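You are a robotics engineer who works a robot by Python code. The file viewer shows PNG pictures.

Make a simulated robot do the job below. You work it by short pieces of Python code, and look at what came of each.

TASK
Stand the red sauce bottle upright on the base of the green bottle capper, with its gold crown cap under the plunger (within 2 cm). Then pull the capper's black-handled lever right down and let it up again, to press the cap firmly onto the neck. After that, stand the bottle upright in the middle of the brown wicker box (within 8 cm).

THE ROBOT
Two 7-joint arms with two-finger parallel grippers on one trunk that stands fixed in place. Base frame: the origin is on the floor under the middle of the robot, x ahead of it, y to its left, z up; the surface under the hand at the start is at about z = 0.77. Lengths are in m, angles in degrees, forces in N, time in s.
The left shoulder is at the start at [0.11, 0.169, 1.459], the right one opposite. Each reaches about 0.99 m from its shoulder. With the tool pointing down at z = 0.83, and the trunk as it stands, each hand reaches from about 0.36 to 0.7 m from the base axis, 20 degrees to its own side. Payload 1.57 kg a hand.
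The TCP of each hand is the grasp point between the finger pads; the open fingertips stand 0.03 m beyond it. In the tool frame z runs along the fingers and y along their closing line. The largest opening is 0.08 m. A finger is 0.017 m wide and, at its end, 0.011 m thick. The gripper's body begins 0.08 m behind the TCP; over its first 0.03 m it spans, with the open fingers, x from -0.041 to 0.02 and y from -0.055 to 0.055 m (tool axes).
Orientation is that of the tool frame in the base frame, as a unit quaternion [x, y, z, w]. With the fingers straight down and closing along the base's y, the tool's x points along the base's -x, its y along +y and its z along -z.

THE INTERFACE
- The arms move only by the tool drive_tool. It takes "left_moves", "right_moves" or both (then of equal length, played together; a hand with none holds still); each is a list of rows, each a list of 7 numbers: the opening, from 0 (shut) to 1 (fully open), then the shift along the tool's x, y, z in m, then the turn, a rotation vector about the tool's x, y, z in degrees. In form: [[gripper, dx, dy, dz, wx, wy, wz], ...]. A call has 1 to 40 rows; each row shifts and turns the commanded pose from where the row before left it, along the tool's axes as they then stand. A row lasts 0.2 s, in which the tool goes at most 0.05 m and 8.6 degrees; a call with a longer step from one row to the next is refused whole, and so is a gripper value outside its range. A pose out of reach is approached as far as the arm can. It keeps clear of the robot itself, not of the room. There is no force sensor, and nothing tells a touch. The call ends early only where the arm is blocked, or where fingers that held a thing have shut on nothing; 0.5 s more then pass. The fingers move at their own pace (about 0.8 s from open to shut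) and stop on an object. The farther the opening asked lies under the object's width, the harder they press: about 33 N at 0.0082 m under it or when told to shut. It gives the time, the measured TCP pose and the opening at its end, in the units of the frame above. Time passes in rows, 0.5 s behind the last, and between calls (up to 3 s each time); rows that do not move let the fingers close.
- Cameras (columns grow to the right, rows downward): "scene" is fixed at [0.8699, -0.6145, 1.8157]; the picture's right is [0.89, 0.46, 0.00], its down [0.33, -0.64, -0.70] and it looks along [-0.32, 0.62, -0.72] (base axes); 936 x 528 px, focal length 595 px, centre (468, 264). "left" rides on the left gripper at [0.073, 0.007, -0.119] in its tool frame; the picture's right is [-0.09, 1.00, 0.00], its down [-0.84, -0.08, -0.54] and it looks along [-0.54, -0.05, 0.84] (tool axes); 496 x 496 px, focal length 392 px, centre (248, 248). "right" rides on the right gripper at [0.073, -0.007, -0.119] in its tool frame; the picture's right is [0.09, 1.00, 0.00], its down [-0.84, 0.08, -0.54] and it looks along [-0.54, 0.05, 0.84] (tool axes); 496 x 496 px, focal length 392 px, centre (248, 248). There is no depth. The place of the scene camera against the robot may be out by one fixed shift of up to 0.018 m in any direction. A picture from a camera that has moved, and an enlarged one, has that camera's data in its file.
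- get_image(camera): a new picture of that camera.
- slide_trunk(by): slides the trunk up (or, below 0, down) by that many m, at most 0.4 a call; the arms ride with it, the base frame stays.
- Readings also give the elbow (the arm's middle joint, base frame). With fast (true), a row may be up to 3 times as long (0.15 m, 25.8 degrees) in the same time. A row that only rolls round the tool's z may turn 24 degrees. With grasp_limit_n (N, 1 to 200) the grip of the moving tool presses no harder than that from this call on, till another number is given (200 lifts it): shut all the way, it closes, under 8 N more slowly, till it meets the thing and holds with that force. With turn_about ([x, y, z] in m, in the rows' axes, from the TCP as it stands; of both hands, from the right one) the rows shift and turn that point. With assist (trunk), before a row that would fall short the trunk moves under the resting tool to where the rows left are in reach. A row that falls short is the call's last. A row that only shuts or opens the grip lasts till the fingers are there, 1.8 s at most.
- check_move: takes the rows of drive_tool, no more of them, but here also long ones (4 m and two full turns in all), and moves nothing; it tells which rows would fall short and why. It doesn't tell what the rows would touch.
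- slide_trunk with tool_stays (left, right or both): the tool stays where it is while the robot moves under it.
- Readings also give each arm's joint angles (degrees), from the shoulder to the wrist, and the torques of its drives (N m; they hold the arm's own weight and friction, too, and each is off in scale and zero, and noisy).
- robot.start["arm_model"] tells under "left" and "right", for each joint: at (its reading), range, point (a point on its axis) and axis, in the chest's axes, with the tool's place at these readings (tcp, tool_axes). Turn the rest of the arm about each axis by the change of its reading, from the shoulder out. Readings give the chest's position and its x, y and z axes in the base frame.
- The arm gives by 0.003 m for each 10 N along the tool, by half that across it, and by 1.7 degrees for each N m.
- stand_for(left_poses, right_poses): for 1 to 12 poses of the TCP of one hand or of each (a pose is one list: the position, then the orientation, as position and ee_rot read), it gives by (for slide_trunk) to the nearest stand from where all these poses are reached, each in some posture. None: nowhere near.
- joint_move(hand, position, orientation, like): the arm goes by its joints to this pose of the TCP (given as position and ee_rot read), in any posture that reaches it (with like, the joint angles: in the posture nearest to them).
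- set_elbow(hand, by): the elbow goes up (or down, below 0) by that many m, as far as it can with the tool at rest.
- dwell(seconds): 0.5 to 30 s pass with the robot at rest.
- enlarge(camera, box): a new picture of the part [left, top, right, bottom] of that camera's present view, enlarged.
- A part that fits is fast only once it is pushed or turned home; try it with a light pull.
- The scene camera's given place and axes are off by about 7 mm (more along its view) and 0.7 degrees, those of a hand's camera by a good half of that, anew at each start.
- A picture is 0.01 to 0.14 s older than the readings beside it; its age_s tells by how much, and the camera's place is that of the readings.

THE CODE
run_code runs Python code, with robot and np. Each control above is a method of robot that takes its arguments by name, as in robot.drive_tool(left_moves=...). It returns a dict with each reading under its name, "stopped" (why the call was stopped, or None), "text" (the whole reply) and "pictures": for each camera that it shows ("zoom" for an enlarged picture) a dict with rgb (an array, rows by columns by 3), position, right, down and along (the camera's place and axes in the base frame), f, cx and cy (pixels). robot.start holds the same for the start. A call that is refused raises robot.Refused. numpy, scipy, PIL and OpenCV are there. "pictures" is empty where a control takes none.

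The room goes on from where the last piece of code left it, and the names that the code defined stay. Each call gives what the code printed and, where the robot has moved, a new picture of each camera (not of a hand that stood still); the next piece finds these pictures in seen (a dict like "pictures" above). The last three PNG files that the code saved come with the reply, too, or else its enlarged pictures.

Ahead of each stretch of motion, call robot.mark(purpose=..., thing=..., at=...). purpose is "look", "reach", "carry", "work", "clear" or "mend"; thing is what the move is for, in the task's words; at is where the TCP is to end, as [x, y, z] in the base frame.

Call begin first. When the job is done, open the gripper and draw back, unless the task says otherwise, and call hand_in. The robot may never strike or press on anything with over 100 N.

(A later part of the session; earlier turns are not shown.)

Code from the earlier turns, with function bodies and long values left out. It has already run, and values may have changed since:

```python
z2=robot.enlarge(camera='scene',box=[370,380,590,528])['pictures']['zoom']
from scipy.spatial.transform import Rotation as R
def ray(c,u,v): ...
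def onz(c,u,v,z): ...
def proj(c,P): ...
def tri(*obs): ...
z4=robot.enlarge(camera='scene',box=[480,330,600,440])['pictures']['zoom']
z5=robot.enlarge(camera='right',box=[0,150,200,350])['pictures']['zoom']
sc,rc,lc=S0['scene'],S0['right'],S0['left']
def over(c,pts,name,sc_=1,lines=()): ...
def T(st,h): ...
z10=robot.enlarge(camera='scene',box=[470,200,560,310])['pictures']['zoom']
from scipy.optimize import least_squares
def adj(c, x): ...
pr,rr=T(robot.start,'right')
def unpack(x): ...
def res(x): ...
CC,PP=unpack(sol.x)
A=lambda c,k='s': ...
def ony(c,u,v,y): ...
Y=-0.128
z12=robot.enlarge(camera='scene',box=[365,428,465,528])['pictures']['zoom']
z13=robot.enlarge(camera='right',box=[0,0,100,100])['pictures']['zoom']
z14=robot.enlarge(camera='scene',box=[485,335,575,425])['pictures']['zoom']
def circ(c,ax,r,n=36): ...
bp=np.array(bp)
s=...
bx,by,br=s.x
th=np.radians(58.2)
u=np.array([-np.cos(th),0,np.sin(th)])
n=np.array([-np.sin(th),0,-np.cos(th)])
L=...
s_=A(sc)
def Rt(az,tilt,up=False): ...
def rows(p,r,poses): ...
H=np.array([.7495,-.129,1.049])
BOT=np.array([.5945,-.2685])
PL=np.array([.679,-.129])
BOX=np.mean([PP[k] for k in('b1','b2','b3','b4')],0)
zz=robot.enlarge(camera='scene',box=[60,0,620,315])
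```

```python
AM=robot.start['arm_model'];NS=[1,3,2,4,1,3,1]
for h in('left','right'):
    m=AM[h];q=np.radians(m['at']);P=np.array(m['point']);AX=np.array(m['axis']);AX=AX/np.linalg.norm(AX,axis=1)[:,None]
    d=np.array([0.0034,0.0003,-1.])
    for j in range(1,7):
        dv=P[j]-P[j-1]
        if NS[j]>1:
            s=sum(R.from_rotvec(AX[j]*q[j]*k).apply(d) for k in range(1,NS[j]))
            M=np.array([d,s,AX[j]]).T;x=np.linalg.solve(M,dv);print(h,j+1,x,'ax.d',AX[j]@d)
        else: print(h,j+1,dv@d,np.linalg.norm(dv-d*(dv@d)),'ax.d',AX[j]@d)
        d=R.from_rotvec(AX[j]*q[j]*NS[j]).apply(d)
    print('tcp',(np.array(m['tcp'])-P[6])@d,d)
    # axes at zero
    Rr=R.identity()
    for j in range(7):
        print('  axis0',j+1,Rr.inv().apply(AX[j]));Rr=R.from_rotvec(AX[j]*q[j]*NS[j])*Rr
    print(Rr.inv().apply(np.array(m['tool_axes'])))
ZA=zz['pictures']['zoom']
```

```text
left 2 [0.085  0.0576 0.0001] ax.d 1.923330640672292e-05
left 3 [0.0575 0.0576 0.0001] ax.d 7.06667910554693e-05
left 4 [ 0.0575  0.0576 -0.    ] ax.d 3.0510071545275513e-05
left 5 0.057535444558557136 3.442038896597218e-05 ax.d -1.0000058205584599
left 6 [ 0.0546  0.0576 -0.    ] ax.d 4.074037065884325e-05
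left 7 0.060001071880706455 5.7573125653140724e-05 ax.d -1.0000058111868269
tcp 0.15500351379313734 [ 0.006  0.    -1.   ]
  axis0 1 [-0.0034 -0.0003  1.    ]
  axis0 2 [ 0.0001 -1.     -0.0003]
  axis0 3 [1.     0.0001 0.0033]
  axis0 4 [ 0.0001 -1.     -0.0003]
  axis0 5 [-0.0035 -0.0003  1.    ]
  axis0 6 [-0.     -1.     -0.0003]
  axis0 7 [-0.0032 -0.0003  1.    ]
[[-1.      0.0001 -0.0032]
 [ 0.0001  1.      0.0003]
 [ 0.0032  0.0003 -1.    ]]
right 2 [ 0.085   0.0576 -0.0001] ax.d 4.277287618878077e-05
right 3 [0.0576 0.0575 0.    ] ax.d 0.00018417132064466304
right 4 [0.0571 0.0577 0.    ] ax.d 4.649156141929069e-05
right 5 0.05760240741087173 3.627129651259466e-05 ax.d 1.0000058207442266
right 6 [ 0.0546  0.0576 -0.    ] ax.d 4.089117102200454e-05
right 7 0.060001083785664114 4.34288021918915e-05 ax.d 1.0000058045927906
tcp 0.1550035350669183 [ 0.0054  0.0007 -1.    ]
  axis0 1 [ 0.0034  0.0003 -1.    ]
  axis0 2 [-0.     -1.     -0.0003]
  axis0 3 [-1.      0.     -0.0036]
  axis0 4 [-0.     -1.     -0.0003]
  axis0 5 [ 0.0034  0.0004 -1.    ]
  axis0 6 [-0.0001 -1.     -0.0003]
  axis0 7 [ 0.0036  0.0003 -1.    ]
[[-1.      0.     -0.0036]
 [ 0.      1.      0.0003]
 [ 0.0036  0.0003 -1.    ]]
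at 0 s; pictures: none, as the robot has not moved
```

```python
LIM=np.array(AM['left']['range'],float)
def _r(ax,a):
    c,s=np.cos(a),np.sin(a);M=np.zeros(a.shape+(3,3));i,j=[(1,2),(2,0),(0,1)][ax]
    M[...,ax,ax]=1;M[...,i,i]=c;M[...,j,j]=c;M[...,i,j]=-s;M[...,j,i]=s;return M
LEN=[[.085],[.0576]*3,[.0576]*2,[.0576]*4,[.0546],[.0576,.0576,.06],[.155]]
def fk(h,q,dz=0.):
    q=np.radians(np.array(q,float));sg=1 if h=='left' else -1
    AXS=[(2,sg),(1,-1),(0,sg),(1,-1),(2,sg),(1,-1),(2,sg)]
    p=np.zeros(q.shape[:-1]+(3,))+[.1104,.1694*sg,1.4595];p[...,2]+=dz;M=np.eye(3);pts=[]
    for j in range(7):
        Rj=_r(AXS[j][0],q[...,j]*AXS[j][1])
        for l in LEN[j]:
            pts.append(p);M=M@Rj;p=p-M[...,:,2]*l
    return p,M*np.array([-1,1,-1]),np.stack(pts,-2)
for h in('left','right'):
    p,M,pts=fk(h,robot.start[h+'_joint angles']);print(p,pts[9],robot.start[h+'_position'],robot.start[h+'_elbow'])
def rerr(M,Mt):
    return R.from_matrix(M@np.swapaxes(Mt,-1,-2)).as_rotvec()
MID=LIM.mean(1);HR=(LIM[:,1]-LIM[:,0])/2
def ik(h,P,Q,q0,dz=0,w=0.002,qref=None):
    Mt=Q.as_matrix();qref=MID if qref is None else qref
    def f(q):
        p,M,_=fk(h,q,dz);return np.r_[p-P,0.2*rerr(M,Mt),w*((q-qref)/HR)]
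    s=least_squares(f,np.clip(q0,LIM[:,0]+.01,LIM[:,1]-.01),bounds=(LIM[:,0],LIM[:,1]),x_scale=HR,max_nfev=60)
    return s.x,np.linalg.norm(s.fun[:6])
rng=np.random.default_rng(0)
def iks(h,P,Q,dz=0,n=6):
    out=[]
    for i in range(n):
        q,e=ik(h,np.array(P),Q,MID+HR*rng.uniform(-.7,.7,7) if i else np.array([0,0,25,0,0,0,0])*0+[0,0,0,25,0,-15,0],dz)
        if e<.002 and all(np.abs(q-o).max()>8 for o in out):out.append(q)
    return [np.round(o).astype(int).tolist() for o in out]
def U(th): th=np.radians(th);return np.array([-np.cos(th),0,np.sin(th)])
print('bowl',tri((A(sc),556,505),(A(rc,'r'),15,265)),onz(A(sc),556,505,.87),onz(A(sc),580,464,.87),onz(A(sc),670,436,.87),onz(A(sc),772,487,.87))
for az,t in[(0,30),(25,30),(45,30)]:
    print('R bottle',az,t,iks('right',np.r_[BOT,.87],Rt(az,t)),'\n   place',iks('right',np.r_[PL,.89],Rt(az,t)))
for h in('right','left'):
  for ph in(58,75):
    print(h,'lever axial',ph,[iks(h,H+.265*U(th),Rt(0,ph-58+th)) for th in(58,-5)])
  sg=1 if h=='right' else -1
  for up in(0,1):
    Qs=lambda th:R.from_matrix(np.array([U(th)*(1 if up else -1),np.cross([0,sg,0],U(th)*(1 if up else -1)),[0,sg,0]]).T)
    print(h,'lever side',up,[iks(h,H+.255*U(th),Qs(th)) for th in(58,-5)])
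for h,az in(('left',-30),('right',20)):
    print(h,'neck',iks(h,np.r_[PL,.99],Rt(az,30)),'\n  above',iks(h,np.r_[BOX[:2],1.2],Rt(az+20,30)),'\n  box',iks(h,np.r_[BOX[:2],.98],Rt(az+20,30)))
over(A(ZA),list(fk('right',robot.start['right_joint angles'])[2])+list(fk('left',robot.start['left_joint angles'])[2]),'a.png')
```

```text
[0.6514 0.1686 1.1885] [0.4705 0.2336 1.4041] [0.6555, 0.1697, 1.1866] [0.4707, 0.2333, 1.4043]
[ 0.6347 -0.0345  1.1897] [ 0.4741 -0.143   1.413 ] [0.6385, -0.0341, 1.1871] [0.4738, -0.1412, 1.4118]
bowl (array([ 0.8201, -0.2501,  0.9777]), [0.0081, 0.0081]) [ 0.8204 -0.1974  0.87  ] [ 0.8305 -0.1144  0.87  ] [0.9512 0.0069 0.87  ] [ 1.1215 -0.006   0.87  ]
R bottle 0 30 [[15, -2, 6, 26, 29, -14, -18], [0, -3, 20, 25, -154, 10, -166], [-3, -4, 23, 25, 24, -10, 23], [4, -3, 17, 26, 28, -11, 6]] 
   place [[-5, 2, -2, 24, -10, -14, 7]]
R bottle 25 30 [[28, 2, 8, 23, 67, -21, -64], [12, 1, 19, 21, -92, 16, 119]] 
   place [[4, 4, 5, 22, 44, -16, -41], [-15, 3, 19, 20, 62, -12, -28], [129, 4, -36, -15, 102, 4, 156]]
R bottle 45 30 [[34, 7, 6, 17, 70, -28, -85], [-24, 21, 36, -10, -93, 29, 40], [10, 6, 20, 15, 99, -25, -88], [-18, 3, 31, 9, -51, 23, 83], [9, 6, 21, 14, -80, 25, 91]] 
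   place [[15, 8, 3, 18, 60, -23, -71], [-94, -16, 34, 6, -145, -11, -103], [-41, 4, 32, 9, -53, 17, 96], [-6, 7, 16, 16, -95, 19, 109], [-21, 6, 25, 13, 104, -18, -76], [-10, 7, 19, 15, 90, -19, -72]]
right lever axial 58 [[], [[-13, -12, -10, 32, -5, 1, -11], [-22, -12, 1, 32, -92, -8, 91]]]
right lever axial 75 [[], []]
right lever side 0 [[[32, 20, -3, 13, 99, -39, -96]], [[19, 31, 12, -17, 49, -35, 103], [-95, -23, 30, 8, -122, -33, 133]]]
right lever side 1 [[[33, 20, -3, 13, 98, -39, 84]], [[99, 15, -33, -3, 36, -36, -31], [47, 30, -10, -17, -115, 33, 106]]]
left lever axial 58 [[], [[-38, -1, -24, 21, 26, 15, -74], [-44, -1, -21, 22, 37, 16, -80], [-67, 1, -5, 23, -102, -22, 86]]]
left lever axial 75 [[[-78, 37, 26, 8, -25, -39, 12]], [[-65, 1, -9, 28, -84, -22, 58], [-54, 1, -22, 27, 75, 16, -121]]]
left lever side 0 [[[2, 17, -2, 19, 87, -30, -87], [-10, 17, 8, 18, -80, 29, 92]], [[-18, 5, 13, 20, -66, 26, -1], [113, 3, -36, -12, 0, -22, 155]]]
left lever side 1 [[[2, 17, -3, 19, 86, -30, 93], [132, -16, -35, -10, -48, -30, 78], [-9, 17, 7, 18, -81, 29, -88], [-23, 17, 19, 17, -66, 28, -91], [141, -16, -30, -13, 127, 29, -98], [-20, 17, 17, 17, 111, -28, 90]], [[-3, 5, 1, 21, 92, -29, 3], [46, 30, -36, -17, 114, -27, -76], [-34, 4, 23, 18, -44, 23, 172]]]
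left neck [[-25, 8, -1, 24, 3, -19, -5], [-46, 7, 20, 22, 23, -17, 18]] 
  above [[3, 18, 1, 23, 13, -28, -7], [-136, -17, 36, -16, -30, 23, 161]] 
  box [[3, 13, 0, 17, 17, -15, -18], [-8, 13, 9, 16, -154, 15, 166], [29, 34, -23, -17, 1, 10, 9]]
right neck [[4, 4, 5, 28, 31, -22, -18], [5, 4, 4, 28, -150, 22, 161], [30, 1, -35, 26, 164, 24, 110]] 
  above [[-14, 23, -3, 13, 18, -22, -20]] 
  box [[-16, 23, -1, 2, 48, -8, -57]]
at 0 s; pictures: a.png
```

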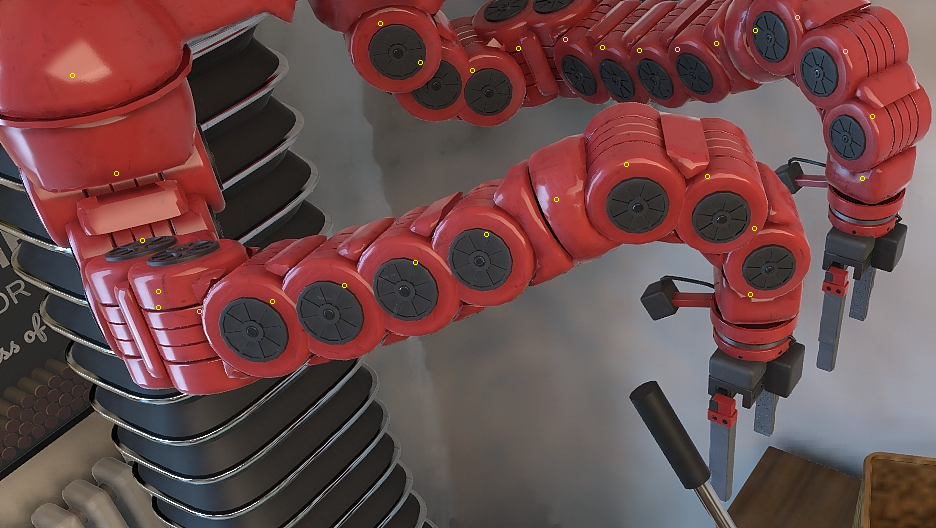

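```python
def sd_box(P,c,hs,yaw=0):
    d=P-np.array(c)
    if yaw: d=d@R.from_euler('z',yaw,degrees=True).as_matrix()
    q=np.abs(d)-hs;return np.linalg.norm(np.maximum(q,0),axis=-1)+np.minimum(q.max(-1),0)
def sd_cap(P,a,b,r):
    a=np.array(a);ab=np.array(b)-a;t=np.clip(((P-a)@ab)/(ab@ab),0,1);return np.linalg.norm(P-a-t[...,None]*ab,axis=-1)-r
def world(P,th=58,bottle=None,skip=()):
    D={'table':sd_box(P,[1.02,-.2,.385],[.5,.55,.386]),'wall':.355-P[...,1],
    'rod':sd_cap(P,H,H+.206*U(th),.008),'handle':sd_cap(P,H+.21*U(th),H+.295*U(th),.014),
    'plunger':np.linalg.norm(P-(H+.07*U(th)+.028*U(th-90)),axis=-1)-.022,
    'column':sd_cap(P,[.772,-.128,.79],[.765,-.128,1.05],.03),'base':sd_box(P,[.688,-.128,.78],[.097,.078,.01]),
    'box':np.maximum(sd_box(P,[BOX[0],BOX[1],.867],[.1,.1,.097],18),-sd_box(P,[BOX[0],BOX[1],1.08],[.085,.085,.3],18)),
    'bowl':sd_box(P,[1.0,-.17,.82],[.18,.18,.06])}
    if bottle is not None:
        b=np.array(bottle);D['bottle']=np.minimum(sd_cap(P,b+[0,0,.02],b+[0,0,.14],.03),sd_cap(P,b+[0,0,.14],b+[0,0,.21],.017))
    return {k:v for k,v in D.items() if k not in skip}
def handS(gap=.08):
    y=gap/2+.006
    S=[[0,s*y,z,.01] for s in(-1,1) for z in(.022,0,-.02,-.04,-.065)]+[[x,yy,-.1,.024] for x in(0,-.021) for yy in(-.035,0,.035)]+[[.073,0,-.125,.022],[.045,0,-.14,.015]]
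    return np.array(S)
def spheres(h,q,dz=0,gap=.08):
    p,M,pts=fk(h,q,dz);S=handS(gap)
    hp=p[...,None,:]+np.einsum('...ij,kj->...ki',M,S[:,:3])
    return np.concatenate([pts[...,2:,:],hp],-2),np.r_[[.05]*(pts.shape[-2]-3),.042,S[:,3]]
def clear(h,q,dz=0,gap=.08,other=None,**kw):
    C,r=spheres(h,q,dz,gap);D={k:(v-r) for k,v in world(C,**kw).items()}
    if other is not None:
        C2,r2=spheres('left' if h=='right' else 'right',other,dz)
        D['other']=(np.linalg.norm(C[...,:,None,:]-C2,axis=-1)-r2).min(-1)-r
    return D
def plan(h,q0,q1,N=24,margin=.05,init=None,enddir=None,startdir=None,**kw):
    q0=np.clip(q0,LIM[:,0],LIM[:,1]);q1=np.array(q1,float);t=np.linspace(0,1,N+1)[:,None]
    X0=(q0+(q1-q0)*t)[1:-1] if init is None else init
    Wj=np.array([1,3,2,4,.7,2,.5])*np.pi/180
    def f(x):
        Q=np.vstack([q0,x.reshape(-1,7),q1]);p,M,_=fk(h,Q,kw.get('dz',0))
        D=clear(h,Q[1:-1],**kw);d=np.stack([v.min(-1) for v in D.values()],-1)
        r=[(np.diff(Q,axis=0)*Wj*.15).ravel(),(np.diff(Q,2,axis=0)*Wj*.6).ravel(),np.diff(p,axis=0).ravel(),3*np.diff(p,2,axis=0).ravel(),.1*np.diff(M,axis=0).ravel(),.3*np.diff(M,2,axis=0).ravel(),3*np.maximum(margin-d,0).ravel(),
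           .1*np.maximum(np.abs(Q[1:-1]-MID)/HR-.88,0).ravel()]
        if enddir is not None: r.append(5*np.cross(p[-1]-p[-2],enddir))
        if startdir is not None: r.append(5*np.cross(p[1]-p[0],startdir))
        return np.concatenate(r)
    s=least_squares(f,np.clip(X0,LIM[:,0]+.01,LIM[:,1]-.01).ravel(),bounds=(np.tile(LIM[:,0],N-1),np.tile(LIM[:,1],N-1)),x_scale=np.tile(HR,N-1),max_nfev=60)
    return np.vstack([q0,s.x.reshape(-1,7),q1])
def follow(h,q0,poses,mode,dz=0):
    q=np.array(q0,float);out=[];es=[]
    for g,P,Q in poses:
        Mt=Q.as_matrix();qp=q.copy()
        w={0:np.ones(7)/40,1:1/HR,2:np.array(NS)/100,3:1/HR}[mode];ref=qp if mode<3 else qp+.3*(MID-qp)
        def f(x):
            p,M,_=fk(h,x,dz);return np.r_[p-P,.2*rerr(M,Mt),.003*w*(x-ref)]
        s=least_squares(f,np.clip(q,LIM[:,0]+.01,LIM[:,1]-.01),bounds=(LIM[:,0],LIM[:,1]),x_scale=HR,max_nfev=40);q=s.x;out.append(q);es.append(np.linalg.norm(s.fun[:6]))
    return np.array(out),max(es)
def report(h,q0,poses,**kw):
    for m in range(4):
        Qs,e=follow(h,q0,poses,m,kw.get('dz',0));D=clear(h,Qs,**kw)
        print(m,'err %.4f'%e,np.round(Qs[-1]),{k:round(float(v.min()),3) for k,v in D.items() if v.min()<.08})
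qL0=np.array(robot.start['left_joint angles']);qR0=np.array(robot.start['right_joint angles'])
QG=Rt(15,25);zg=QG.apply([0,0,1]);PG=np.r_[BOT,.872];PRE=PG-.10*zg
q1,e=ik('right',PRE,QG,[15,-2,6,26,29,-14,-18]);print(q1,e)
TR=plan('right',qR0,q1,other=qL0,bottle=np.r_[BOT,.771],enddir=zg,margin=.055)
p,M,_=fk('right',TR);D=clear('right',TR,other=qL0,bottle=np.r_[BOT,.771])
for i in range(len(TR)):print(np.round(TR[i]),p[i],M[i][:,2],min((round(float(v[i].min()),3),k) for k,v in D.items()))
poses=[(1,p[i],R.from_matrix(M[i])) for i in range(1,len(TR))]
report('right',qR0,poses,other=qL0,bottle=np.r_[BOT,.771])
print(robot.check_move(right_moves=rows(pr,rr,poses)))
```

```text
[ 43.2187  -4.0404  11.1766  29.2337  73.3665 -20.0702 -56.655 ] 1.5278081557809173e-05
[ 35.  37. -31.   4.  20. -39.  34.] [ 0.6347 -0.0345  1.1897] [ 0.0028  0.0019 -1.    ] (0.024, 'handle')
[ 33.  36. -28.   5.  23. -38.  33.] [ 0.6568 -0.0186  1.2173] [ 0.0739  0.1146 -0.9907] (0.041, 'handle')
[ 32.  36. -25.   6.  25. -38.  31.] [ 0.6761 -0.0166  1.2428] [ 0.1285  0.2169 -0.9677] (0.053, 'handle')
[ 31.  35. -23.   7.  28. -38.  29.] [ 0.6924 -0.0256  1.2651] [ 0.1723  0.3087 -0.9354] (0.06, 'handle')
[ 31.  34. -20.   8.  32. -38.  27.] [ 0.7055 -0.0425  1.2832] [ 0.2105  0.3911 -0.8959] (0.055, 'handle')
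[ 31.  33. -18.  10.  35. -38.  25.] [ 0.7156 -0.0647  1.2954] [ 0.2455  0.4657 -0.8502] (0.051, 'handle')
[ 32.  32. -15.  11.  39. -38.  22.] [ 0.7226 -0.0903  1.2998] [ 0.2784  0.5338 -0.7985] (0.05, 'handle')
[ 33.  30. -13.  12.  44. -38.  19.] [ 0.7262 -0.1172  1.296 ] [ 0.3107  0.5938 -0.7422] (0.054, 'handle')
[ 33.  28. -11.  13.  48. -38.  15.] [ 0.7261 -0.1444  1.2858] [ 0.3447  0.6426 -0.6843] (0.066, 'handle')
[ 34.  26.  -9.  15.  52. -38.  11.] [ 0.722  -0.1712  1.2707] [ 0.3813  0.6788 -0.6276] (0.078, 'handle')
[ 35.  24.  -7.  16.  57. -38.   8.] [ 0.7138 -0.197   1.2519] [ 0.4203  0.7021 -0.5748] (0.063, 'handle')
[ 37.  22.  -5.  18.  61. -38.   4.] [ 0.7014 -0.2209  1.2304] [ 0.46    0.7138 -0.5281] (0.053, 'handle')
[ 38.  20.  -3.  19.  66. -37.  -0.] [ 0.6848 -0.2423  1.2065] [ 0.4983  0.716  -0.489 ] (0.054, 'handle')
[ 40.  17.  -1.  21.  70. -37.  -5.] [ 0.6648 -0.2609  1.1812] [ 0.5352  0.7099 -0.4579] (0.067, 'handle')
[ 41.  15.   1.  22.  74. -36.  -9.] [ 0.6425 -0.2769  1.1549] [ 0.5714  0.6962 -0.4346] (0.087, 'rod')
[ 43.  13.   3.  23.  77. -36. -14.] [ 0.6187 -0.2903  1.1279] [ 0.6072  0.6753 -0.4188] (0.106, 'bottle')
[ 46.  11.   4.  25.  80. -35. -19.] [ 0.5945 -0.3011  1.1005] [ 0.6424  0.6477 -0.4096] (0.081, 'bottle')
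[ 48.   9.   6.  26.  82. -34. -25.] [ 0.5709 -0.309   1.0727] [ 0.6766  0.6141 -0.4063] (0.062, 'bottle')
[ 50.   6.   7.  27.  84. -33. -30.] [ 0.5492 -0.3135  1.0446] [ 0.7091  0.5751 -0.408 ] (0.052, 'bottle')
[ 51.   4.   9.  27.  84. -31. -36.] [ 0.5305 -0.3142  1.0159] [ 0.739   0.5317 -0.4137] (0.052, 'bottle')
[ 51.   2.  10.  28.  84. -30. -41.] [ 0.5164 -0.3122  0.9875] [ 0.7678  0.481  -0.4232] (0.053, 'bottle')
[ 51.   0.  11.  28.  82. -28. -46.] [ 0.5069 -0.3084  0.9611] [ 0.7956  0.4235 -0.4332] (0.055, 'bottle')
[ 50.  -1.  11.  29.  79. -25. -50.] [ 0.5019 -0.3032  0.9386] [ 0.8219  0.3618 -0.4399] (0.052, 'bottle')
[ 47.  -3.  11.  29.  77. -23. -54.] [ 0.5018 -0.2971  0.9221] [ 0.8476  0.299  -0.4384] (0.049, 'bottle')
[ 43.  -4.  11.  29.  73. -20. -57.] [ 0.507  -0.292   0.9143] [ 0.8754  0.2346 -0.4226] (0.044, 'bottle')
0 err 0.0000 [ 49.  -4.   4.  30.  65. -24. -61.] {'rod': 0.047, 'handle': 0.041, 'bottle': 0.044, 'other': 0.073}
1 err 0.0625 [  69.   -7.  -36.   31.   -3.  -37. -110.] {'rod': 0.047, 'handle': 0.041, 'bottle': 0.018, 'other': 0.073}
2 err 0.0625 [  69.   -7.  -35.   31.   -2.  -37. -109.] {'rod': 0.047, 'handle': 0.041, 'bottle': 0.018, 'other': 0.073}
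3 err 0.0000 [ 45.  -4.  10.  29.  71. -21. -58.] {'rod': 0.047, 'handle': 0.041, 'bottle': 0.044, 'other': 0.073}
{'stopped': None, 'text': 'every row is in reach', 'every row is in reach': '', 'pictures': {}}
at 0 s; pictures: scene
```

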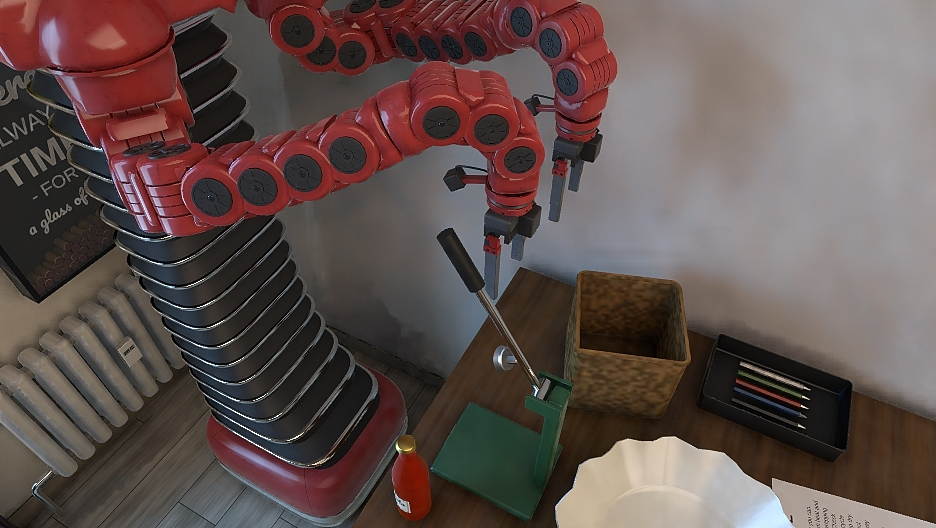

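```python
TR_over=TR.copy()
QG=Rt(10,25);zg=QG.apply([0,0,1]);PG=np.r_[BOT,.872];PRE=PG-.10*zg
q1,e=ik('right',PRE,QG,[15,-2,6,26,29,-14,-18]);print(q1,e)
qm,e=ik('right',np.array([.58,-.03,1.0]),Rt(20,35),[15,-2,-10,26,29,-14,-18]);print(qm,e)
init=np.vstack([np.linspace(qR0,qm,13)[1:],np.linspace(qm,q1,13)[1:-1]])
kw=dict(other=qL0,bottle=np.r_[BOT,.771])
TR=plan('right',qR0,q1,enddir=zg,margin=.05,init=init,**kw)
def show(h,TR,**kw):
    p,M,_=fk(h,TR,kw.get('dz',0));D=clear(h,TR,**kw)
    for i in range(len(TR)):print(np.round(TR[i]),p[i],np.round(M[i][:,2],2),min((round(float(v[i].min()),3),k) for k,v in D.items()))
    print('len',np.linalg.norm(np.diff(p,axis=0),axis=1).sum())
    return [(1,p[i],R.from_matrix(M[i])) for i in range(1,len(TR))]
poses=show('right',TR,**kw);print('over len',np.linalg.norm(np.diff(fk('right',TR_over)[0],axis=0),axis=1).sum())
report('right',qR0,poses,**kw)
print(robot.check_move(right_moves=rows(pr,rr,poses))['text'])
```

```text
[ 40.1706  -5.564   11.147   30.4186  66.553  -17.7215 -49.1685] 1.697126063783136e-05
[-13.2017  -1.0138   1.6814  35.1629   7.4099 -27.5119  -2.0088] 2.1293016691392623e-05
[ 35.  37. -31.   4.  20. -39.  34.] [ 0.6347 -0.0345  1.1897] [ 0.  0. -1.] (0.024, 'handle')
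[ 31.  34. -30.   6.   9. -39.  34.] [ 0.6432 -0.0175  1.1604] [ 0.03 -0.02 -1.  ] (0.043, 'handle')
[ 27.  31. -30.   7.  -1. -39.  33.] [ 0.6505 -0.0058  1.1312] [ 0.05 -0.03 -1.  ] (0.054, 'handle')
[ 23.  28. -29.   8. -11. -39.  31.] [0.6556 0.0015 1.102 ] [ 0.07 -0.03 -1.  ] (0.047, 'handle')
[ 20.  25. -28.  10. -19. -39.  28.] [0.6577 0.0052 1.073 ] [ 0.08 -0.02 -1.  ] (0.046, 'other')
[ 17.  22. -27.  12. -25. -39.  25.] [0.6567 0.0069 1.0444] [ 0.09 -0.01 -1.  ] (0.049, 'handle')
[ 14.  20. -26.  14. -29. -38.  22.] [0.6529 0.0061 1.0167] [ 0.1   0.02 -0.99] (0.053, 'handle')
[ 11.  17. -24.  16. -31. -38.  18.] [0.6469 0.0022 0.9905] [ 0.12  0.06 -0.99] (0.05, 'plunger')
[  9.  15. -23.  18. -31. -38.  15.] [ 0.639  -0.0057  0.9663] [ 0.14  0.1  -0.99] (0.048, 'handle')
[  8.  13. -21.  20. -29. -37.  11.] [ 0.63   -0.0183  0.9449] [ 0.16  0.15 -0.98] (0.05, 'handle')
[  7.  11. -20.  23. -26. -37.   8.] [ 0.6196 -0.0344  0.9263] [ 0.19  0.2  -0.96] (0.055, 'plunger')
[  8.   8. -18.  25. -21. -37.   4.] [ 0.6073 -0.0531  0.9104] [ 0.23  0.25 -0.94] (0.062, 'plunger')
[  9.   6. -16.  27. -14. -37.   2.] [ 0.5933 -0.0736  0.8974] [ 0.27  0.28 -0.92] (0.062, 'base')
[ 10.   4. -14.  28.  -7. -36.  -1.] [ 0.5776 -0.0952  0.8872] [ 0.32  0.31 -0.89] (0.052, 'base')
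[ 13.   2. -12.  30.  -0. -36.  -3.] [ 0.5607 -0.1174  0.8798] [ 0.37  0.33 -0.87] (0.049, 'base')
[ 16.   0. -10.  31.   7. -35.  -5.] [ 0.5433 -0.1398  0.8747] [ 0.43  0.33 -0.84] (0.052, 'bottle')
[ 20.  -1.  -8.  32.  14. -34.  -7.] [ 0.5266 -0.162   0.8721] [ 0.48  0.32 -0.82] (0.054, 'bottle')
[ 24.  -3.  -5.  33.  21. -33. -10.] [ 0.5117 -0.1838  0.8718] [ 0.54  0.3  -0.79] (0.049, 'bottle')
[ 29.  -4.  -3.  33.  28. -31. -13.] [ 0.5004 -0.2052  0.8741] [ 0.6   0.27 -0.76] (0.047, 'bottle')
[ 33.  -5.   0.  33.  34. -29. -16.] [ 0.4937 -0.2259  0.8789] [ 0.66  0.23 -0.72] (0.047, 'bottle')
[ 37.  -5.   3.  33.  40. -27. -21.] [ 0.4918 -0.2449  0.886 ] [ 0.72  0.2  -0.67] (0.048, 'bottle')
[ 40.  -6.   5.  33.  46. -25. -27.] [ 0.4937 -0.2611  0.8947] [ 0.77  0.17 -0.61] (0.048, 'bottle')
[ 41.  -6.   7.  32.  52. -22. -33.] [ 0.4979 -0.2737  0.9037] [ 0.82  0.16 -0.55] (0.048, 'bottle')
[ 41.  -6.   9.  31.  59. -20. -41.] [ 0.5026 -0.2816  0.9111] [ 0.86  0.15 -0.48] (0.047, 'bottle')
[ 40.  -6.  11.  30.  67. -18. -49.] [ 0.5053 -0.2842  0.9143] [ 0.89  0.16 -0.42] (0.044, 'bottle')
len 0.6048598583636118
over len 0.7442266671220908
0 err 0.0903 [ 141.   16.  -36.  -17.   72.  -12. -159.] {'table': 0.007, 'rod': 0.027, 'handle': 0.016, 'plunger': 0.034, 'base': 0.009, 'box': 0.078, 'bottle': -0.01, 'other': 0.046}
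1 err 0.0903 [ 141.   16.  -36.  -17.   72.  -12. -159.] {'table': 0.007, 'rod': 0.027, 'handle': 0.016, 'plunger': 0.034, 'base': 0.009, 'box': 0.078, 'bottle': -0.01, 'other': 0.046}
2 err 0.0903 [ 141.   16.  -36.  -17.   72.  -12. -159.] {'table': 0.007, 'rod': 0.027, 'handle': 0.016, 'plunger': 0.034, 'base': 0.009, 'box': 0.078, 'bottle': -0.01, 'other': 0.046}
3 err 0.0000 [ 42.  -6.   9.  31.  65. -19. -51.] {'table': 0.054, 'rod': 0.049, 'handle': 0.043, 'plunger': 0.048, 'base': 0.049, 'box': 0.078, 'bottle': 0.044, 'other': 0.046}
right hand would fall short: row 8, 9, 10, 11, 12, 13, 14, 15, 16, 17, 18, 19, 20, 21, 22, 23, 24 (row 8: joint 2, 3 at its end (1 is at the shoulder); short by 0.009 m and 1.0 degrees; another posture of the arm reaches the last pose; with assist the robot looks for a place from which the rows are in reach)
at 0 s; pictures: scene
```

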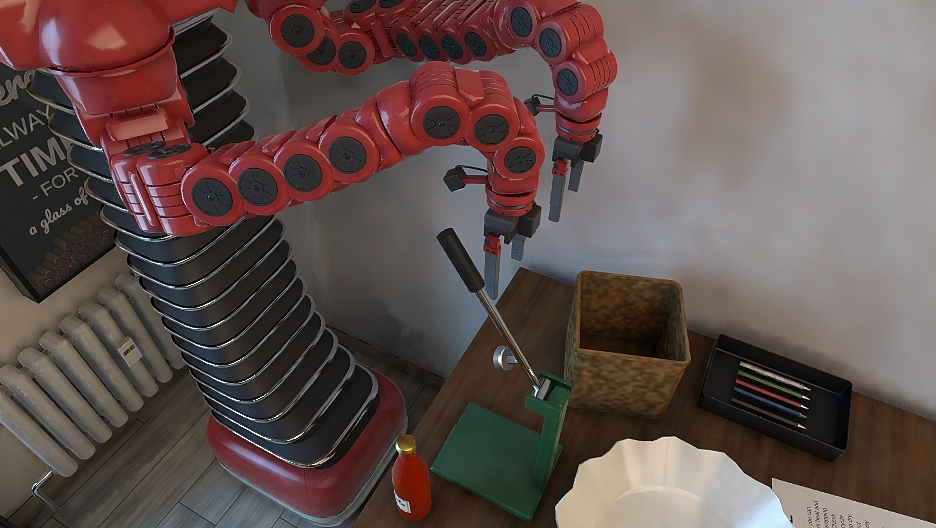

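```python
from scipy.interpolate import CubicSpline
from scipy.spatial.transform import RotationSpline
def spline(p0,r0,W,step=.03,ang=6.,g=1,ease=True):
    Ps=np.array([p0]+[w[0] for w in W],float);Rs=R.concatenate([r0]+[w[1] for w in W])
    d=np.maximum(np.linalg.norm(np.diff(Ps,axis=0),axis=1)/step,np.degrees((Rs[:-1].inv()*Rs[1:]).magnitude())/ang)
    t=np.r_[0,np.cumsum(d)];cs=CubicSpline(t,Ps,bc_type='natural')
    rv=CubicSpline(t,(Rs[len(Rs)//2].inv()*Rs).as_rotvec(),bc_type='natural');rs=lambda x:Rs[len(Rs)//2]*R.from_rotvec(rv(x))
    tt=np.linspace(0,t[-1],600);pp=cs(tt);qq=rs(tt)
    s=np.r_[0,np.cumsum(np.maximum(np.linalg.norm(np.diff(pp,axis=0),axis=1)/step,np.degrees((qq[:-1].inv()*qq[1:]).magnitude())/ang))]
    n=int(np.ceil(s[-1]))+(2 if ease else 0);w=np.ones(n)
    if ease and n>=4: w[[0,-1]]=.33;w[[1,-2]]=.67
    ts=np.interp(np.cumsum(w)/w.sum()*s[-1],s,tt)
    return [(g,cs(x),rs(x)) for x in ts]
cands={
'a':[([.66,-.005,1.13],Rt(10,62)),([.63,-.01,1.0],Rt(15,45)),([.53,-.13,.92],Rt(25,38)),([.48,-.24,.915],Rt(20,30)),(PRE,QG)],
'b':[([.665,.0,1.12],Rt(25,62)),([.625,-.015,.98],Rt(30,45)),([.53,-.13,.91],Rt(35,35)),([.49,-.23,.905],Rt(25,30)),(PRE,QG)],
'c':[([.665,.0,1.10],Rt(0,68)),([.625,-.015,.96],Rt(10,50)),([.53,-.13,.89],Rt(20,40)),([.49,-.22,.895],Rt(15,32)),(PRE,QG)],
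}
for k,W in cands.items():
    poses=spline(pr,rr,W);print(k,len(poses));report('right',qR0,poses,**kw)
    print(robot.check_move(right_moves=rows(pr,rr,poses))['text'])
```

```text
a 24
0 err 0.0156 [  62.   -8.  -31.   32.    9.  -34. -100.] {'rod': 0.033, 'handle': 0.027, 'plunger': 0.051, 'bottle': 0.041, 'other': 0.066}
1 err 0.0156 [  62.   -8.  -34.   32.    4.  -34. -104.] {'rod': 0.033, 'handle': 0.027, 'plunger': 0.051, 'bottle': 0.041, 'other': 0.066}
2 err 0.0156 [  62.   -8.  -32.   32.    7.  -34. -101.] {'rod': 0.033, 'handle': 0.027, 'plunger': 0.051, 'bottle': 0.041, 'other': 0.066}
3 err 0.0156 [ 41.  -6.  10.  30.  65. -18. -50.] {'rod': 0.033, 'handle': 0.027, 'plunger': 0.051, 'bottle': 0.041, 'other': 0.066}
right hand would fall short: row 3, 4, 5, 6, 7, 8, 9, 10, 11, 12, 13, 14, 15, 16, 17, 18, 19, 20, 21, 22, 23, 24 (row 3: joint 3, 6 at its end (1 is at the shoulder); short by 0.004 m and 2.0 degrees; another posture of the arm reaches the last pose; with assist the robot looks for a place from which the rows are in reach)
b 26
0 err 0.0164 [  62.   -8.  -34.   32.    5.  -34. -103.] {'rod': 0.033, 'handle': 0.024, 'plunger': 0.055, 'bottle': 0.028, 'other': 0.064}
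1 err 0.0164 [  62.   -8.  -35.   32.    3.  -34. -105.] {'rod': 0.033, 'handle': 0.024, 'plunger': 0.055, 'bottle': 0.028, 'other': 0.064}
2 err 0.0164 [  62.   -8.  -34.   32.    4.  -34. -104.] {'rod': 0.033, 'handle': 0.024, 'plunger': 0.055, 'bottle': 0.028, 'other': 0.064}
3 err 0.0164 [ 41.  -6.  10.  30.  66. -18. -50.] {'rod': 0.033, 'handle': 0.024, 'plunger': 0.055, 'bottle': 0.028, 'other': 0.064}
right hand would fall short: row 4, 5, 6, 7, 8, 9, 10, 11, 12, 13, 14, 15, 16, 17, 18, 19, 20, 21, 22, 23, 24, 25 (row 4: joint 3, 6 at its end (1 is at the shoulder); short by 0.004 m and 3.0 degrees; another posture of the arm reaches the last pose; with assist the robot looks for a place from which the rows are in reach)
c 23
0 err 0.0089 [ 60.  -8. -26.  32.  18. -33. -93.] {'rod': 0.034, 'handle': 0.029, 'plunger': 0.048, 'box': 0.079, 'bottle': 0.035, 'other': 0.052}
1 err 0.0088 [  62.   -8.  -33.   32.    6.  -34. -102.] {'rod': 0.034, 'handle': 0.029, 'plunger': 0.048, 'box': 0.079, 'bottle': 0.035, 'other': 0.052}
2 err 0.0088 [ 61.  -8. -29.  32.  13. -34. -97.] {'rod': 0.034, 'handle': 0.029, 'plunger': 0.048, 'box': 0.079, 'bottle': 0.035, 'other': 0.052}
3 err 0.0088 [ 41.  -6.  10.  30.  66. -18. -50.] {'rod': 0.034, 'handle': 0.029, 'plunger': 0.048, 'box': 0.079, 'bottle': 0.035, 'other': 0.052}
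right hand would fall short: row 4, 5, 6, 7, 8, 9, 10, 11, 12, 13, 14, 15, 16, 17, 18, 19, 20, 21, 22, 23 (row 4: joint 3, 6 at its end (1 is at the shoulder); short by 0.025 m and 7.0 degrees; another posture of the arm reaches the last pose; with assist the robot looks for a place from which the rows are in reach)
at 0 s; pictures: scene
```

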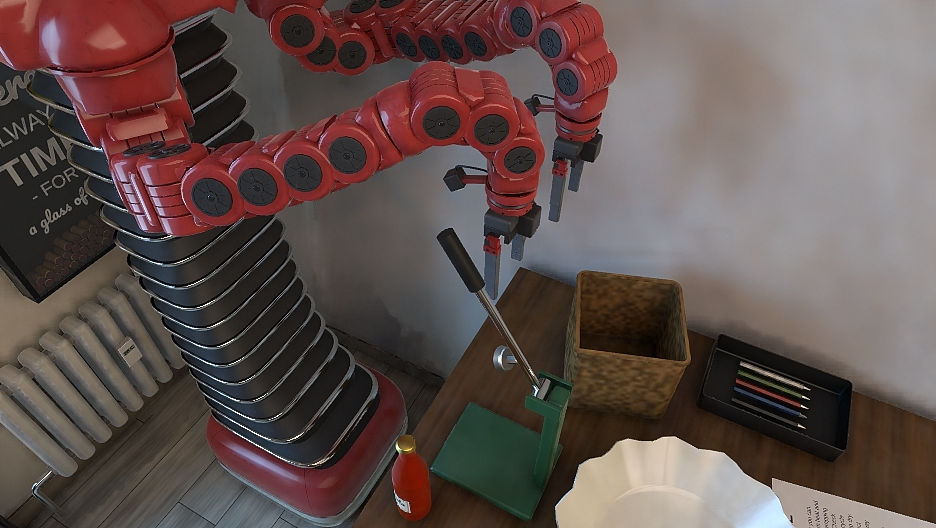

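```python
def plan(h,q0,q1,N=24,margin=.05,init=None,enddir=None,startdir=None,wl=.35,lim=.85,**kw):
    q0=np.clip(q0,LIM[:,0],LIM[:,1]);q1=np.array(q1,float);t=np.linspace(0,1,N+1)[:,None]
    X0=(q0+(q1-q0)*t)[1:-1] if init is None else init
    Wj=np.array([1,3,2,4,.7,2,.5])*np.pi/180
    def f(x):
        Q=np.vstack([q0,x.reshape(-1,7),q1]);p,M,_=fk(h,Q,kw.get('dz',0))
        D=clear(h,Q[1:-1],**kw);d=np.stack([v.min(-1) for v in D.values()],-1)
        r=[(np.diff(Q,axis=0)*Wj*.15).ravel(),(np.diff(Q,2,axis=0)*Wj*.6).ravel(),np.diff(p,axis=0).ravel(),3*np.diff(p,2,axis=0).ravel(),.1*np.diff(M,axis=0).ravel(),.3*np.diff(M,2,axis=0).ravel(),3*np.maximum(margin-d,0).ravel(),
           wl*np.maximum(np.abs(Q[1:-1]-MID)/HR-lim,0).ravel()]
        if enddir is not None: r.append(5*np.cross(p[-1]-p[-2],enddir))
        if startdir is not None: r.append(5*np.cross(p[1]-p[0],startdir))
        return np.concatenate(r)
    s=least_squares(f,np.clip(X0,LIM[:,0]+.01,LIM[:,1]-.01).ravel(),bounds=(np.tile(LIM[:,0],N-1),np.tile(LIM[:,1],N-1)),x_scale=np.tile(HR,N-1),max_nfev=60)
    return np.vstack([q0,s.x.reshape(-1,7),q1])
for nm,ini in(('over',TR_over[1:-1]),('under',TR[1:-1])):
    T_=plan('right',qR0,q1,enddir=zg,margin=.05,init=ini,**kw);globals()['TR2_'+nm]=T_
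    poses=show('right',T_,**kw);report('right',qR0,poses,**kw)
    print(robot.check_move(right_moves=rows(pr,rr,poses))['text'])
```

```text
[ 35.  37. -31.   4.  20. -39.  34.] [ 0.6347 -0.0345  1.1897] [ 0.  0. -1.] (0.024, 'handle')
[ 33.  36. -28.   5.  20. -37.  33.] [ 0.6743 -0.0243  1.2111] [ 0.12  0.14 -0.98] (0.04, 'handle')
[ 31.  35. -25.   6.  21. -36.  32.] [ 0.7085 -0.0244  1.2315] [ 0.21  0.25 -0.94] (0.053, 'handle')
[ 30.  34. -22.   8.  23. -35.  30.] [ 0.7365 -0.0328  1.2504] [ 0.29  0.34 -0.89] (0.049, 'handle')
[ 29.  33. -19.   9.  25. -34.  28.] [ 0.7583 -0.0477  1.2662] [ 0.36  0.41 -0.84] (0.047, 'handle')
[ 28.  31. -17.  10.  28. -33.  26.] [ 0.7736 -0.0678  1.2769] [ 0.42  0.47 -0.78] (0.045, 'handle')
[ 28.  30. -14.  11.  32. -33.  22.] [ 0.7822 -0.0912  1.2807] [ 0.46  0.52 -0.72] (0.044, 'handle')
[ 29.  28. -12.  12.  37. -33.  18.] [ 0.784  -0.1156  1.2772] [ 0.49  0.57 -0.66] (0.046, 'handle')
[ 30.  26. -10.  14.  42. -33.  14.] [ 0.7796 -0.1394  1.2676] [ 0.51  0.62 -0.6 ] (0.053, 'handle')
[ 31.  24.  -8.  15.  47. -34.  10.] [ 0.7698 -0.1627  1.2533] [ 0.54  0.65 -0.54] (0.066, 'handle')
[ 32.  22.  -6.  17.  52. -34.   6.] [ 0.7553 -0.1851  1.2355] [ 0.56  0.67 -0.49] (0.086, 'handle')
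[ 33.  20.  -5.  19.  57. -34.   1.] [ 0.7366 -0.2065  1.2153] [ 0.58  0.68 -0.44] (0.074, 'handle')
[ 35.  18.  -3.  20.  62. -34.  -3.] [ 0.7146 -0.2268  1.1933] [ 0.61  0.68 -0.41] (0.057, 'rod')
[ 37.  15.  -2.  22.  66. -34.  -7.] [ 0.6898 -0.2455  1.17  ] [ 0.63  0.67 -0.38] (0.054, 'rod')
[ 39.  13.   0.  23.  70. -33. -12.] [ 0.6633 -0.2624  1.1458] [ 0.66  0.65 -0.37] (0.069, 'rod')
[ 42.  11.   2.  25.  74. -33. -16.] [ 0.6359 -0.2772  1.121 ] [ 0.69  0.63 -0.36] (0.091, 'plunger')
[ 44.   9.   3.  26.  76. -32. -21.] [ 0.6085 -0.2893  1.0955] [ 0.72  0.59 -0.36] (0.081, 'bottle')
[ 47.   7.   5.  27.  79. -32. -26.] [ 0.5822 -0.2983  1.0695] [ 0.75  0.56 -0.36] (0.059, 'bottle')
[ 49.   5.   7.  28.  80. -31. -31.] [ 0.5579 -0.3035  1.0427] [ 0.77  0.51 -0.37] (0.046, 'bottle')
[ 50.   2.   8.  29.  80. -29. -35.] [ 0.5369 -0.3041  1.0146] [ 0.8   0.47 -0.39] (0.044, 'bottle')
[ 51.   0.   9.  30.  79. -28. -40.] [ 0.5209 -0.3019  0.9861] [ 0.82  0.41 -0.41] (0.047, 'bottle')
[ 50.  -1.  10.  30.  77. -26. -43.] [ 0.5104 -0.2984  0.9597] [ 0.84  0.35 -0.42] (0.049, 'bottle')
[ 48.  -3.  11.  30.  74. -23. -46.] [ 0.5042 -0.2934  0.9372] [ 0.85  0.29 -0.44] (0.047, 'bottle')
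[ 44.  -5.  11.  30.  70. -21. -48.] [ 0.5024 -0.2879  0.9212] [ 0.87  0.22 -0.44] (0.047, 'bottle')
[ 40.  -6.  11.  30.  67. -18. -49.] [ 0.5053 -0.2842  0.9143] [ 0.89  0.16 -0.42] (0.044, 'bottle')
len 0.7660171860063665
0 err 0.0000 [ 47.  -6.   3.  31.  58. -22. -58.] {'rod': 0.044, 'handle': 0.04, 'plunger': 0.078, 'bottle': 0.044}
1 err 0.0389 [ 56.  -7. -13.  31.  39. -29. -75.] {'rod': 0.044, 'handle': 0.04, 'plunger': 0.078, 'bottle': 0.044}
2 err 0.0389 [ 55.  -7. -11.  31.  42. -28. -73.] {'rod': 0.044, 'handle': 0.04, 'plunger': 0.078, 'bottle': 0.044}
3 err 0.0000 [ 41.  -6.  10.  30.  65. -19. -51.] {'rod': 0.044, 'handle': 0.04, 'plunger': 0.078, 'bottle': 0.044}
every row is in reach
[ 35.  37. -31.   4.  20. -39.  34.] [ 0.6347 -0.0345  1.1897] [ 0.  0. -1.] (0.024, 'handle')
[ 31.  34. -31.   5.   8. -37.  33.] [ 0.654  -0.0166  1.1564] [ 0.07 -0.01 -1.  ] (0.044, 'handle')
[ 28.  31. -31.   6.  -3. -37.  31.] [ 0.6696 -0.0037  1.1244] [ 0.13 -0.02 -0.99] (0.049, 'plunger')
[ 25.  28. -31.   7. -13. -36.  28.] [0.6805 0.0045 1.0937] [ 0.18 -0.02 -0.98] (0.045, 'handle')
[ 23.  25. -30.   8. -21. -35.  25.] [0.6864 0.0094 1.0639] [ 0.21 -0.01 -0.98] (0.044, 'other')
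[ 20.  22. -29.  10. -27. -35.  21.] [0.6872 0.0126 1.0354] [ 0.22  0.01 -0.97] (0.049, 'handle')
[ 18.  19. -28.  12. -31. -34.  17.] [0.6839 0.013  1.0085] [ 0.23  0.05 -0.97] (0.049, 'box')
[ 16.  17. -27.  14. -33. -34.  12.] [0.6777 0.0102 0.9835] [ 0.25  0.1  -0.96] (0.049, 'box')
[ 14.  14. -26.  17. -32. -33.   8.] [0.6692 0.0035 0.9609] [ 0.26  0.15 -0.95] (0.048, 'plunger')
[ 13.  12. -24.  19. -30. -33.   3.] [ 0.659  -0.0079  0.9415] [ 0.28  0.21 -0.94] (0.05, 'plunger')
[ 12.  10. -22.  21. -25. -33.  -1.] [ 0.6469 -0.023   0.925 ] [ 0.31  0.26 -0.91] (0.05, 'plunger')
[ 12.   8. -21.  24. -19. -33.  -5.] [ 0.6327 -0.0409  0.9114] [ 0.34  0.31 -0.89] (0.059, 'plunger')
[ 13.   6. -19.  26. -13. -33.  -8.] [ 0.6163 -0.0609  0.9006] [ 0.38  0.35 -0.85] (0.064, 'base')
[ 14.   3. -17.  28.  -5. -33. -11.] [ 0.5977 -0.0823  0.8924] [ 0.43  0.38 -0.82] (0.055, 'base')
[ 16.   1. -15.  29.   3. -33. -12.] [ 0.5775 -0.1044  0.8864] [ 0.47  0.39 -0.79] (0.049, 'base')
[ 19.  -1. -12.  31.  10. -33. -14.] [ 0.5564 -0.1268  0.8819] [ 0.52  0.39 -0.76] (0.049, 'base')
[ 22.  -2. -10.  32.  18. -32. -15.] [ 0.5358 -0.1492  0.879 ] [ 0.56  0.37 -0.74] (0.057, 'base')
[ 26.  -4.  -7.  32.  25. -31. -17.] [ 0.5171 -0.1714  0.8778] [ 0.61  0.34 -0.71] (0.049, 'bottle')
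[ 31.  -5.  -4.  33.  31. -30. -19.] [ 0.5023 -0.1936  0.8786] [ 0.66  0.31 -0.69] (0.047, 'bottle')
[ 35.  -6.  -1.  33.  37. -28. -22.] [ 0.493  -0.2158  0.8821] [ 0.7   0.26 -0.66] (0.046, 'bottle')
[ 38.  -6.   2.  33.  42. -26. -26.] [ 0.4896 -0.2373  0.8882] [ 0.75  0.22 -0.62] (0.047, 'bottle')
[ 41.  -6.   4.  33.  48. -24. -30.] [ 0.4912 -0.2563  0.8962] [ 0.8   0.18 -0.57] (0.048, 'bottle')
[ 42.  -6.   7.  32.  54. -22. -36.] [ 0.4958 -0.2715  0.9047] [ 0.84  0.16 -0.52] (0.048, 'bottle')
[ 42.  -6.   9.  31.  60. -20. -42.] [ 0.5014 -0.2812  0.9117] [ 0.87  0.15 -0.47] (0.047, 'bottle')
[ 40.  -6.  11.  30.  67. -18. -49.] [ 0.5053 -0.2842  0.9143] [ 0.89  0.16 -0.42] (0.044, 'bottle')
len 0.6379906579409848
0 err 0.0819 [ 141.   16.  -36.  -17.   72.  -12. -159.] {'table': 0.013, 'rod': 0.034, 'handle': 0.022, 'plunger': 0.036, 'column': 0.072, 'base': 0.002, 'box': 0.049, 'bottle': -0.007, 'other': 0.044}
1 err 0.0819 [ 141.   16.  -36.  -17.   72.  -12. -159.] {'table': 0.012, 'rod': 0.034, 'handle': 0.022, 'plunger': 0.036, 'column': 0.072, 'base': 0.002, 'box': 0.049, 'bottle': -0.007, 'other': 0.044}
2 err 0.0819 [ 141.   16.  -36.  -17.   72.  -12. -159.] {'table': 0.012, 'rod': 0.034, 'handle': 0.022, 'plunger': 0.036, 'column': 0.072, 'base': 0.002, 'box': 0.049, 'bottle': -0.007, 'other': 0.044}
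3 err 0.0000 [ 41.  -6.  10.  30.  65. -18. -50.] {'table': 0.061, 'rod': 0.049, 'handle': 0.044, 'plunger': 0.048, 'column': 0.075, 'base': 0.049, 'box': 0.049, 'bottle': 0.044, 'other': 0.044}
right hand would fall short: row 9, 10, 11, 12, 13, 14, 15, 16, 17, 18, 19, 20, 21, 22, 23, 24 (row 9: joint 2, 3 at its end (1 is at the shoulder); short by 0.022 m and 3.0 degrees; another posture of the arm reaches the last pose; with assist the robot looks for a place from which the rows are in reach)
at 0 s; pictures: scene
```

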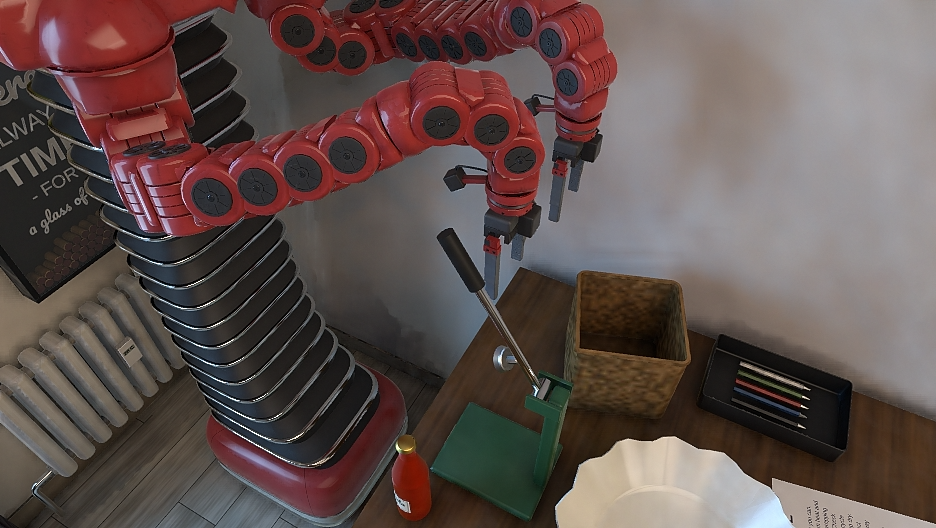

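```python
QG=Rt(30,25);zg=QG.apply([0,0,1]);PG=np.r_[BOT,.873];PRE=PG-.11*zg
q1,e=ik('right',PRE,QG,[40,-4,11,29,70,-20,-56]);print(q1,e)
TRF=plan('right',qR0,q1,enddir=zg,margin=.058,init=TR2_over[1:-1],wl=.25,**kw)
poses=show('right',TRF,**kw)
rest=[(1,PG,QG),(1,PG+[0,0,.04],QG),(1,np.r_[PL,.913],QG),(1,np.r_[PL,.892],QG),(1,np.r_[PL,.892]-.13*zg,QG)]
report('right',qR0,poses,**kw)
print(robot.check_move(right_moves=rows(pr,rr,poses+rest))['text'])
rw=np.array(rows(pr,rr,poses));print(np.linalg.norm(rw[:,1:4],axis=1),np.linalg.norm(rw[:,4:],axis=1))
```

```text
[ 48.4565   1.0296  10.678   25.0058  83.9042 -27.2747 -72.1467] 1.185616793561431e-05
[ 35.  37. -31.   4.  20. -39.  34.] [ 0.6347 -0.0345  1.1897] [ 0.  0. -1.] (0.024, 'handle')
[ 31.  36. -27.   5.  19. -37.  31.] [ 0.6768 -0.0202  1.2136] [ 0.13  0.12 -0.98] (0.047, 'handle')
[ 28.  35. -24.   6.  19. -36.  29.] [ 0.7135 -0.0184  1.2354] [ 0.23  0.22 -0.95] (0.06, 'handle')
[ 26.  34. -21.   7.  19. -35.  26.] [ 0.7444 -0.0262  1.2547] [ 0.32  0.29 -0.9 ] (0.058, 'handle')
[ 24.  33. -18.   9.  20. -34.  22.] [ 0.7688 -0.0415  1.2703] [ 0.4   0.35 -0.85] (0.055, 'handle')
[ 23.  32. -15.  10.  23. -33.  19.] [ 0.7864 -0.0627  1.2807] [ 0.46  0.4  -0.79] (0.053, 'handle')
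[ 23.  30. -12.  11.  27. -33.  14.] [ 0.7964 -0.0878  1.2844] [ 0.5   0.45 -0.74] (0.052, 'handle')
[ 23.  28. -10.  13.  31. -33.  10.] [ 0.7988 -0.1141  1.281 ] [ 0.54  0.49 -0.68] (0.053, 'handle')
[ 24.  26.  -8.  15.  36. -33.   6.] [ 0.794  -0.1399  1.2713] [ 0.57  0.53 -0.63] (0.058, 'handle')
[ 26.  24.  -6.  17.  41. -34.   3.] [ 0.783 -0.165  1.257] [ 0.59  0.56 -0.58] (0.069, 'handle')
[ 27.  22.  -4.  19.  47. -34.  -1.] [ 0.7666 -0.1889  1.2395] [ 0.62  0.58 -0.53] (0.087, 'handle')
[ 29.  20.  -3.  20.  52. -34.  -4.] [ 0.7456 -0.2114  1.2196] [ 0.64  0.59 -0.49] (0.076, 'handle')
[ 32.  17.  -1.  22.  57. -34.  -7.] [ 0.721  -0.232   1.1982] [ 0.67  0.59 -0.46] (0.06, 'rod')
[ 34.  15.   0.  24.  62. -34. -11.] [ 0.6937 -0.2502  1.1755] [ 0.69  0.58 -0.44] (0.056, 'rod')
[ 37.  13.   1.  26.  66. -33. -15.] [ 0.6646 -0.2654  1.152 ] [ 0.71  0.56 -0.42] (0.07, 'rod')
[ 40.  10.   3.  27.  70. -33. -19.] [ 0.635  -0.278   1.1278] [ 0.73  0.55 -0.41] (0.089, 'plunger')
[ 43.   8.   4.  28.  73. -32. -23.] [ 0.606  -0.2885  1.1031] [ 0.74  0.53 -0.41] (0.094, 'bottle')
[ 46.   7.   6.  29.  76. -32. -29.] [ 0.5786 -0.2971  1.0779] [ 0.75  0.51 -0.41] (0.071, 'bottle')
[ 49.   5.   7.  29.  79. -31. -35.] [ 0.5538 -0.3039  1.0519] [ 0.76  0.49 -0.42] (0.056, 'bottle')
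[ 51.   3.   8.  29.  81. -31. -41.] [ 0.533  -0.3089  1.0247] [ 0.77  0.48 -0.43] (0.052, 'bottle')
[ 52.   2.   9.  29.  82. -30. -48.] [ 0.5179 -0.3132  0.9966] [ 0.77  0.47 -0.44] (0.055, 'bottle')
[ 52.   2.  10.  28.  82. -29. -54.] [ 0.5084 -0.317   0.9698] [ 0.77  0.45 -0.44] (0.063, 'bottle')
[ 51.   1.  10.  27.  82. -29. -61.] [ 0.5035 -0.3197  0.9464] [ 0.77  0.45 -0.45] (0.06, 'bottle')
[ 50.   1.  11.  26.  83. -28. -67.] [ 0.5032 -0.3204  0.9286] [ 0.78  0.45 -0.44] (0.057, 'bottle')
[ 48.   1.  11.  25.  84. -27. -72.] [ 0.5082 -0.3183  0.9195] [ 0.78  0.45 -0.42] (0.052, 'bottle')
len 0.7972570072240333
0 err 0.0000 [ 61.   1.  -1.  26.  64. -33. -76.] {'rod': 0.049, 'handle': 0.047, 'bottle': 0.052, 'other': 0.079}
1 err 0.0473 [  87.   -4.  -36.   26.  -15.  -39. -117.] {'rod': 0.049, 'handle': 0.047, 'plunger': 0.08, 'bottle': 0.017, 'other': 0.079}
2 err 0.0473 [  87.   -4.  -36.   26.  -15.  -39. -117.] {'rod': 0.049, 'handle': 0.047, 'plunger': 0.08, 'bottle': 0.017, 'other': 0.079}
3 err 0.0000 [ 49.   1.  10.  25.  83. -27. -72.] {'rod': 0.049, 'handle': 0.047, 'bottle': 0.052, 'other': 0.079}
every row is in reach
[0.0486 0.0428 0.0372 0.0328 0.0294 0.0272 0.0267 0.028  0.0309 0.0339
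 0.0366 0.0386 0.0399 0.0403 0.0402 0.0395 0.0382 0.0365 0.0346 0.0322
 0.0287 0.0241 0.0178 0.0106] [10.2459  8.4351  7.2344  6.2694  5.5339  5.0164  4.6484  4.3259  4.034
  3.7505  3.4968  3.2973  3.1507  3.0234  2.8995  2.7465  2.5467  2.3066
  2.0595  2.0236  1.967   1.9325  2.0844  2.6388]
at 0 s; pictures: scene
```

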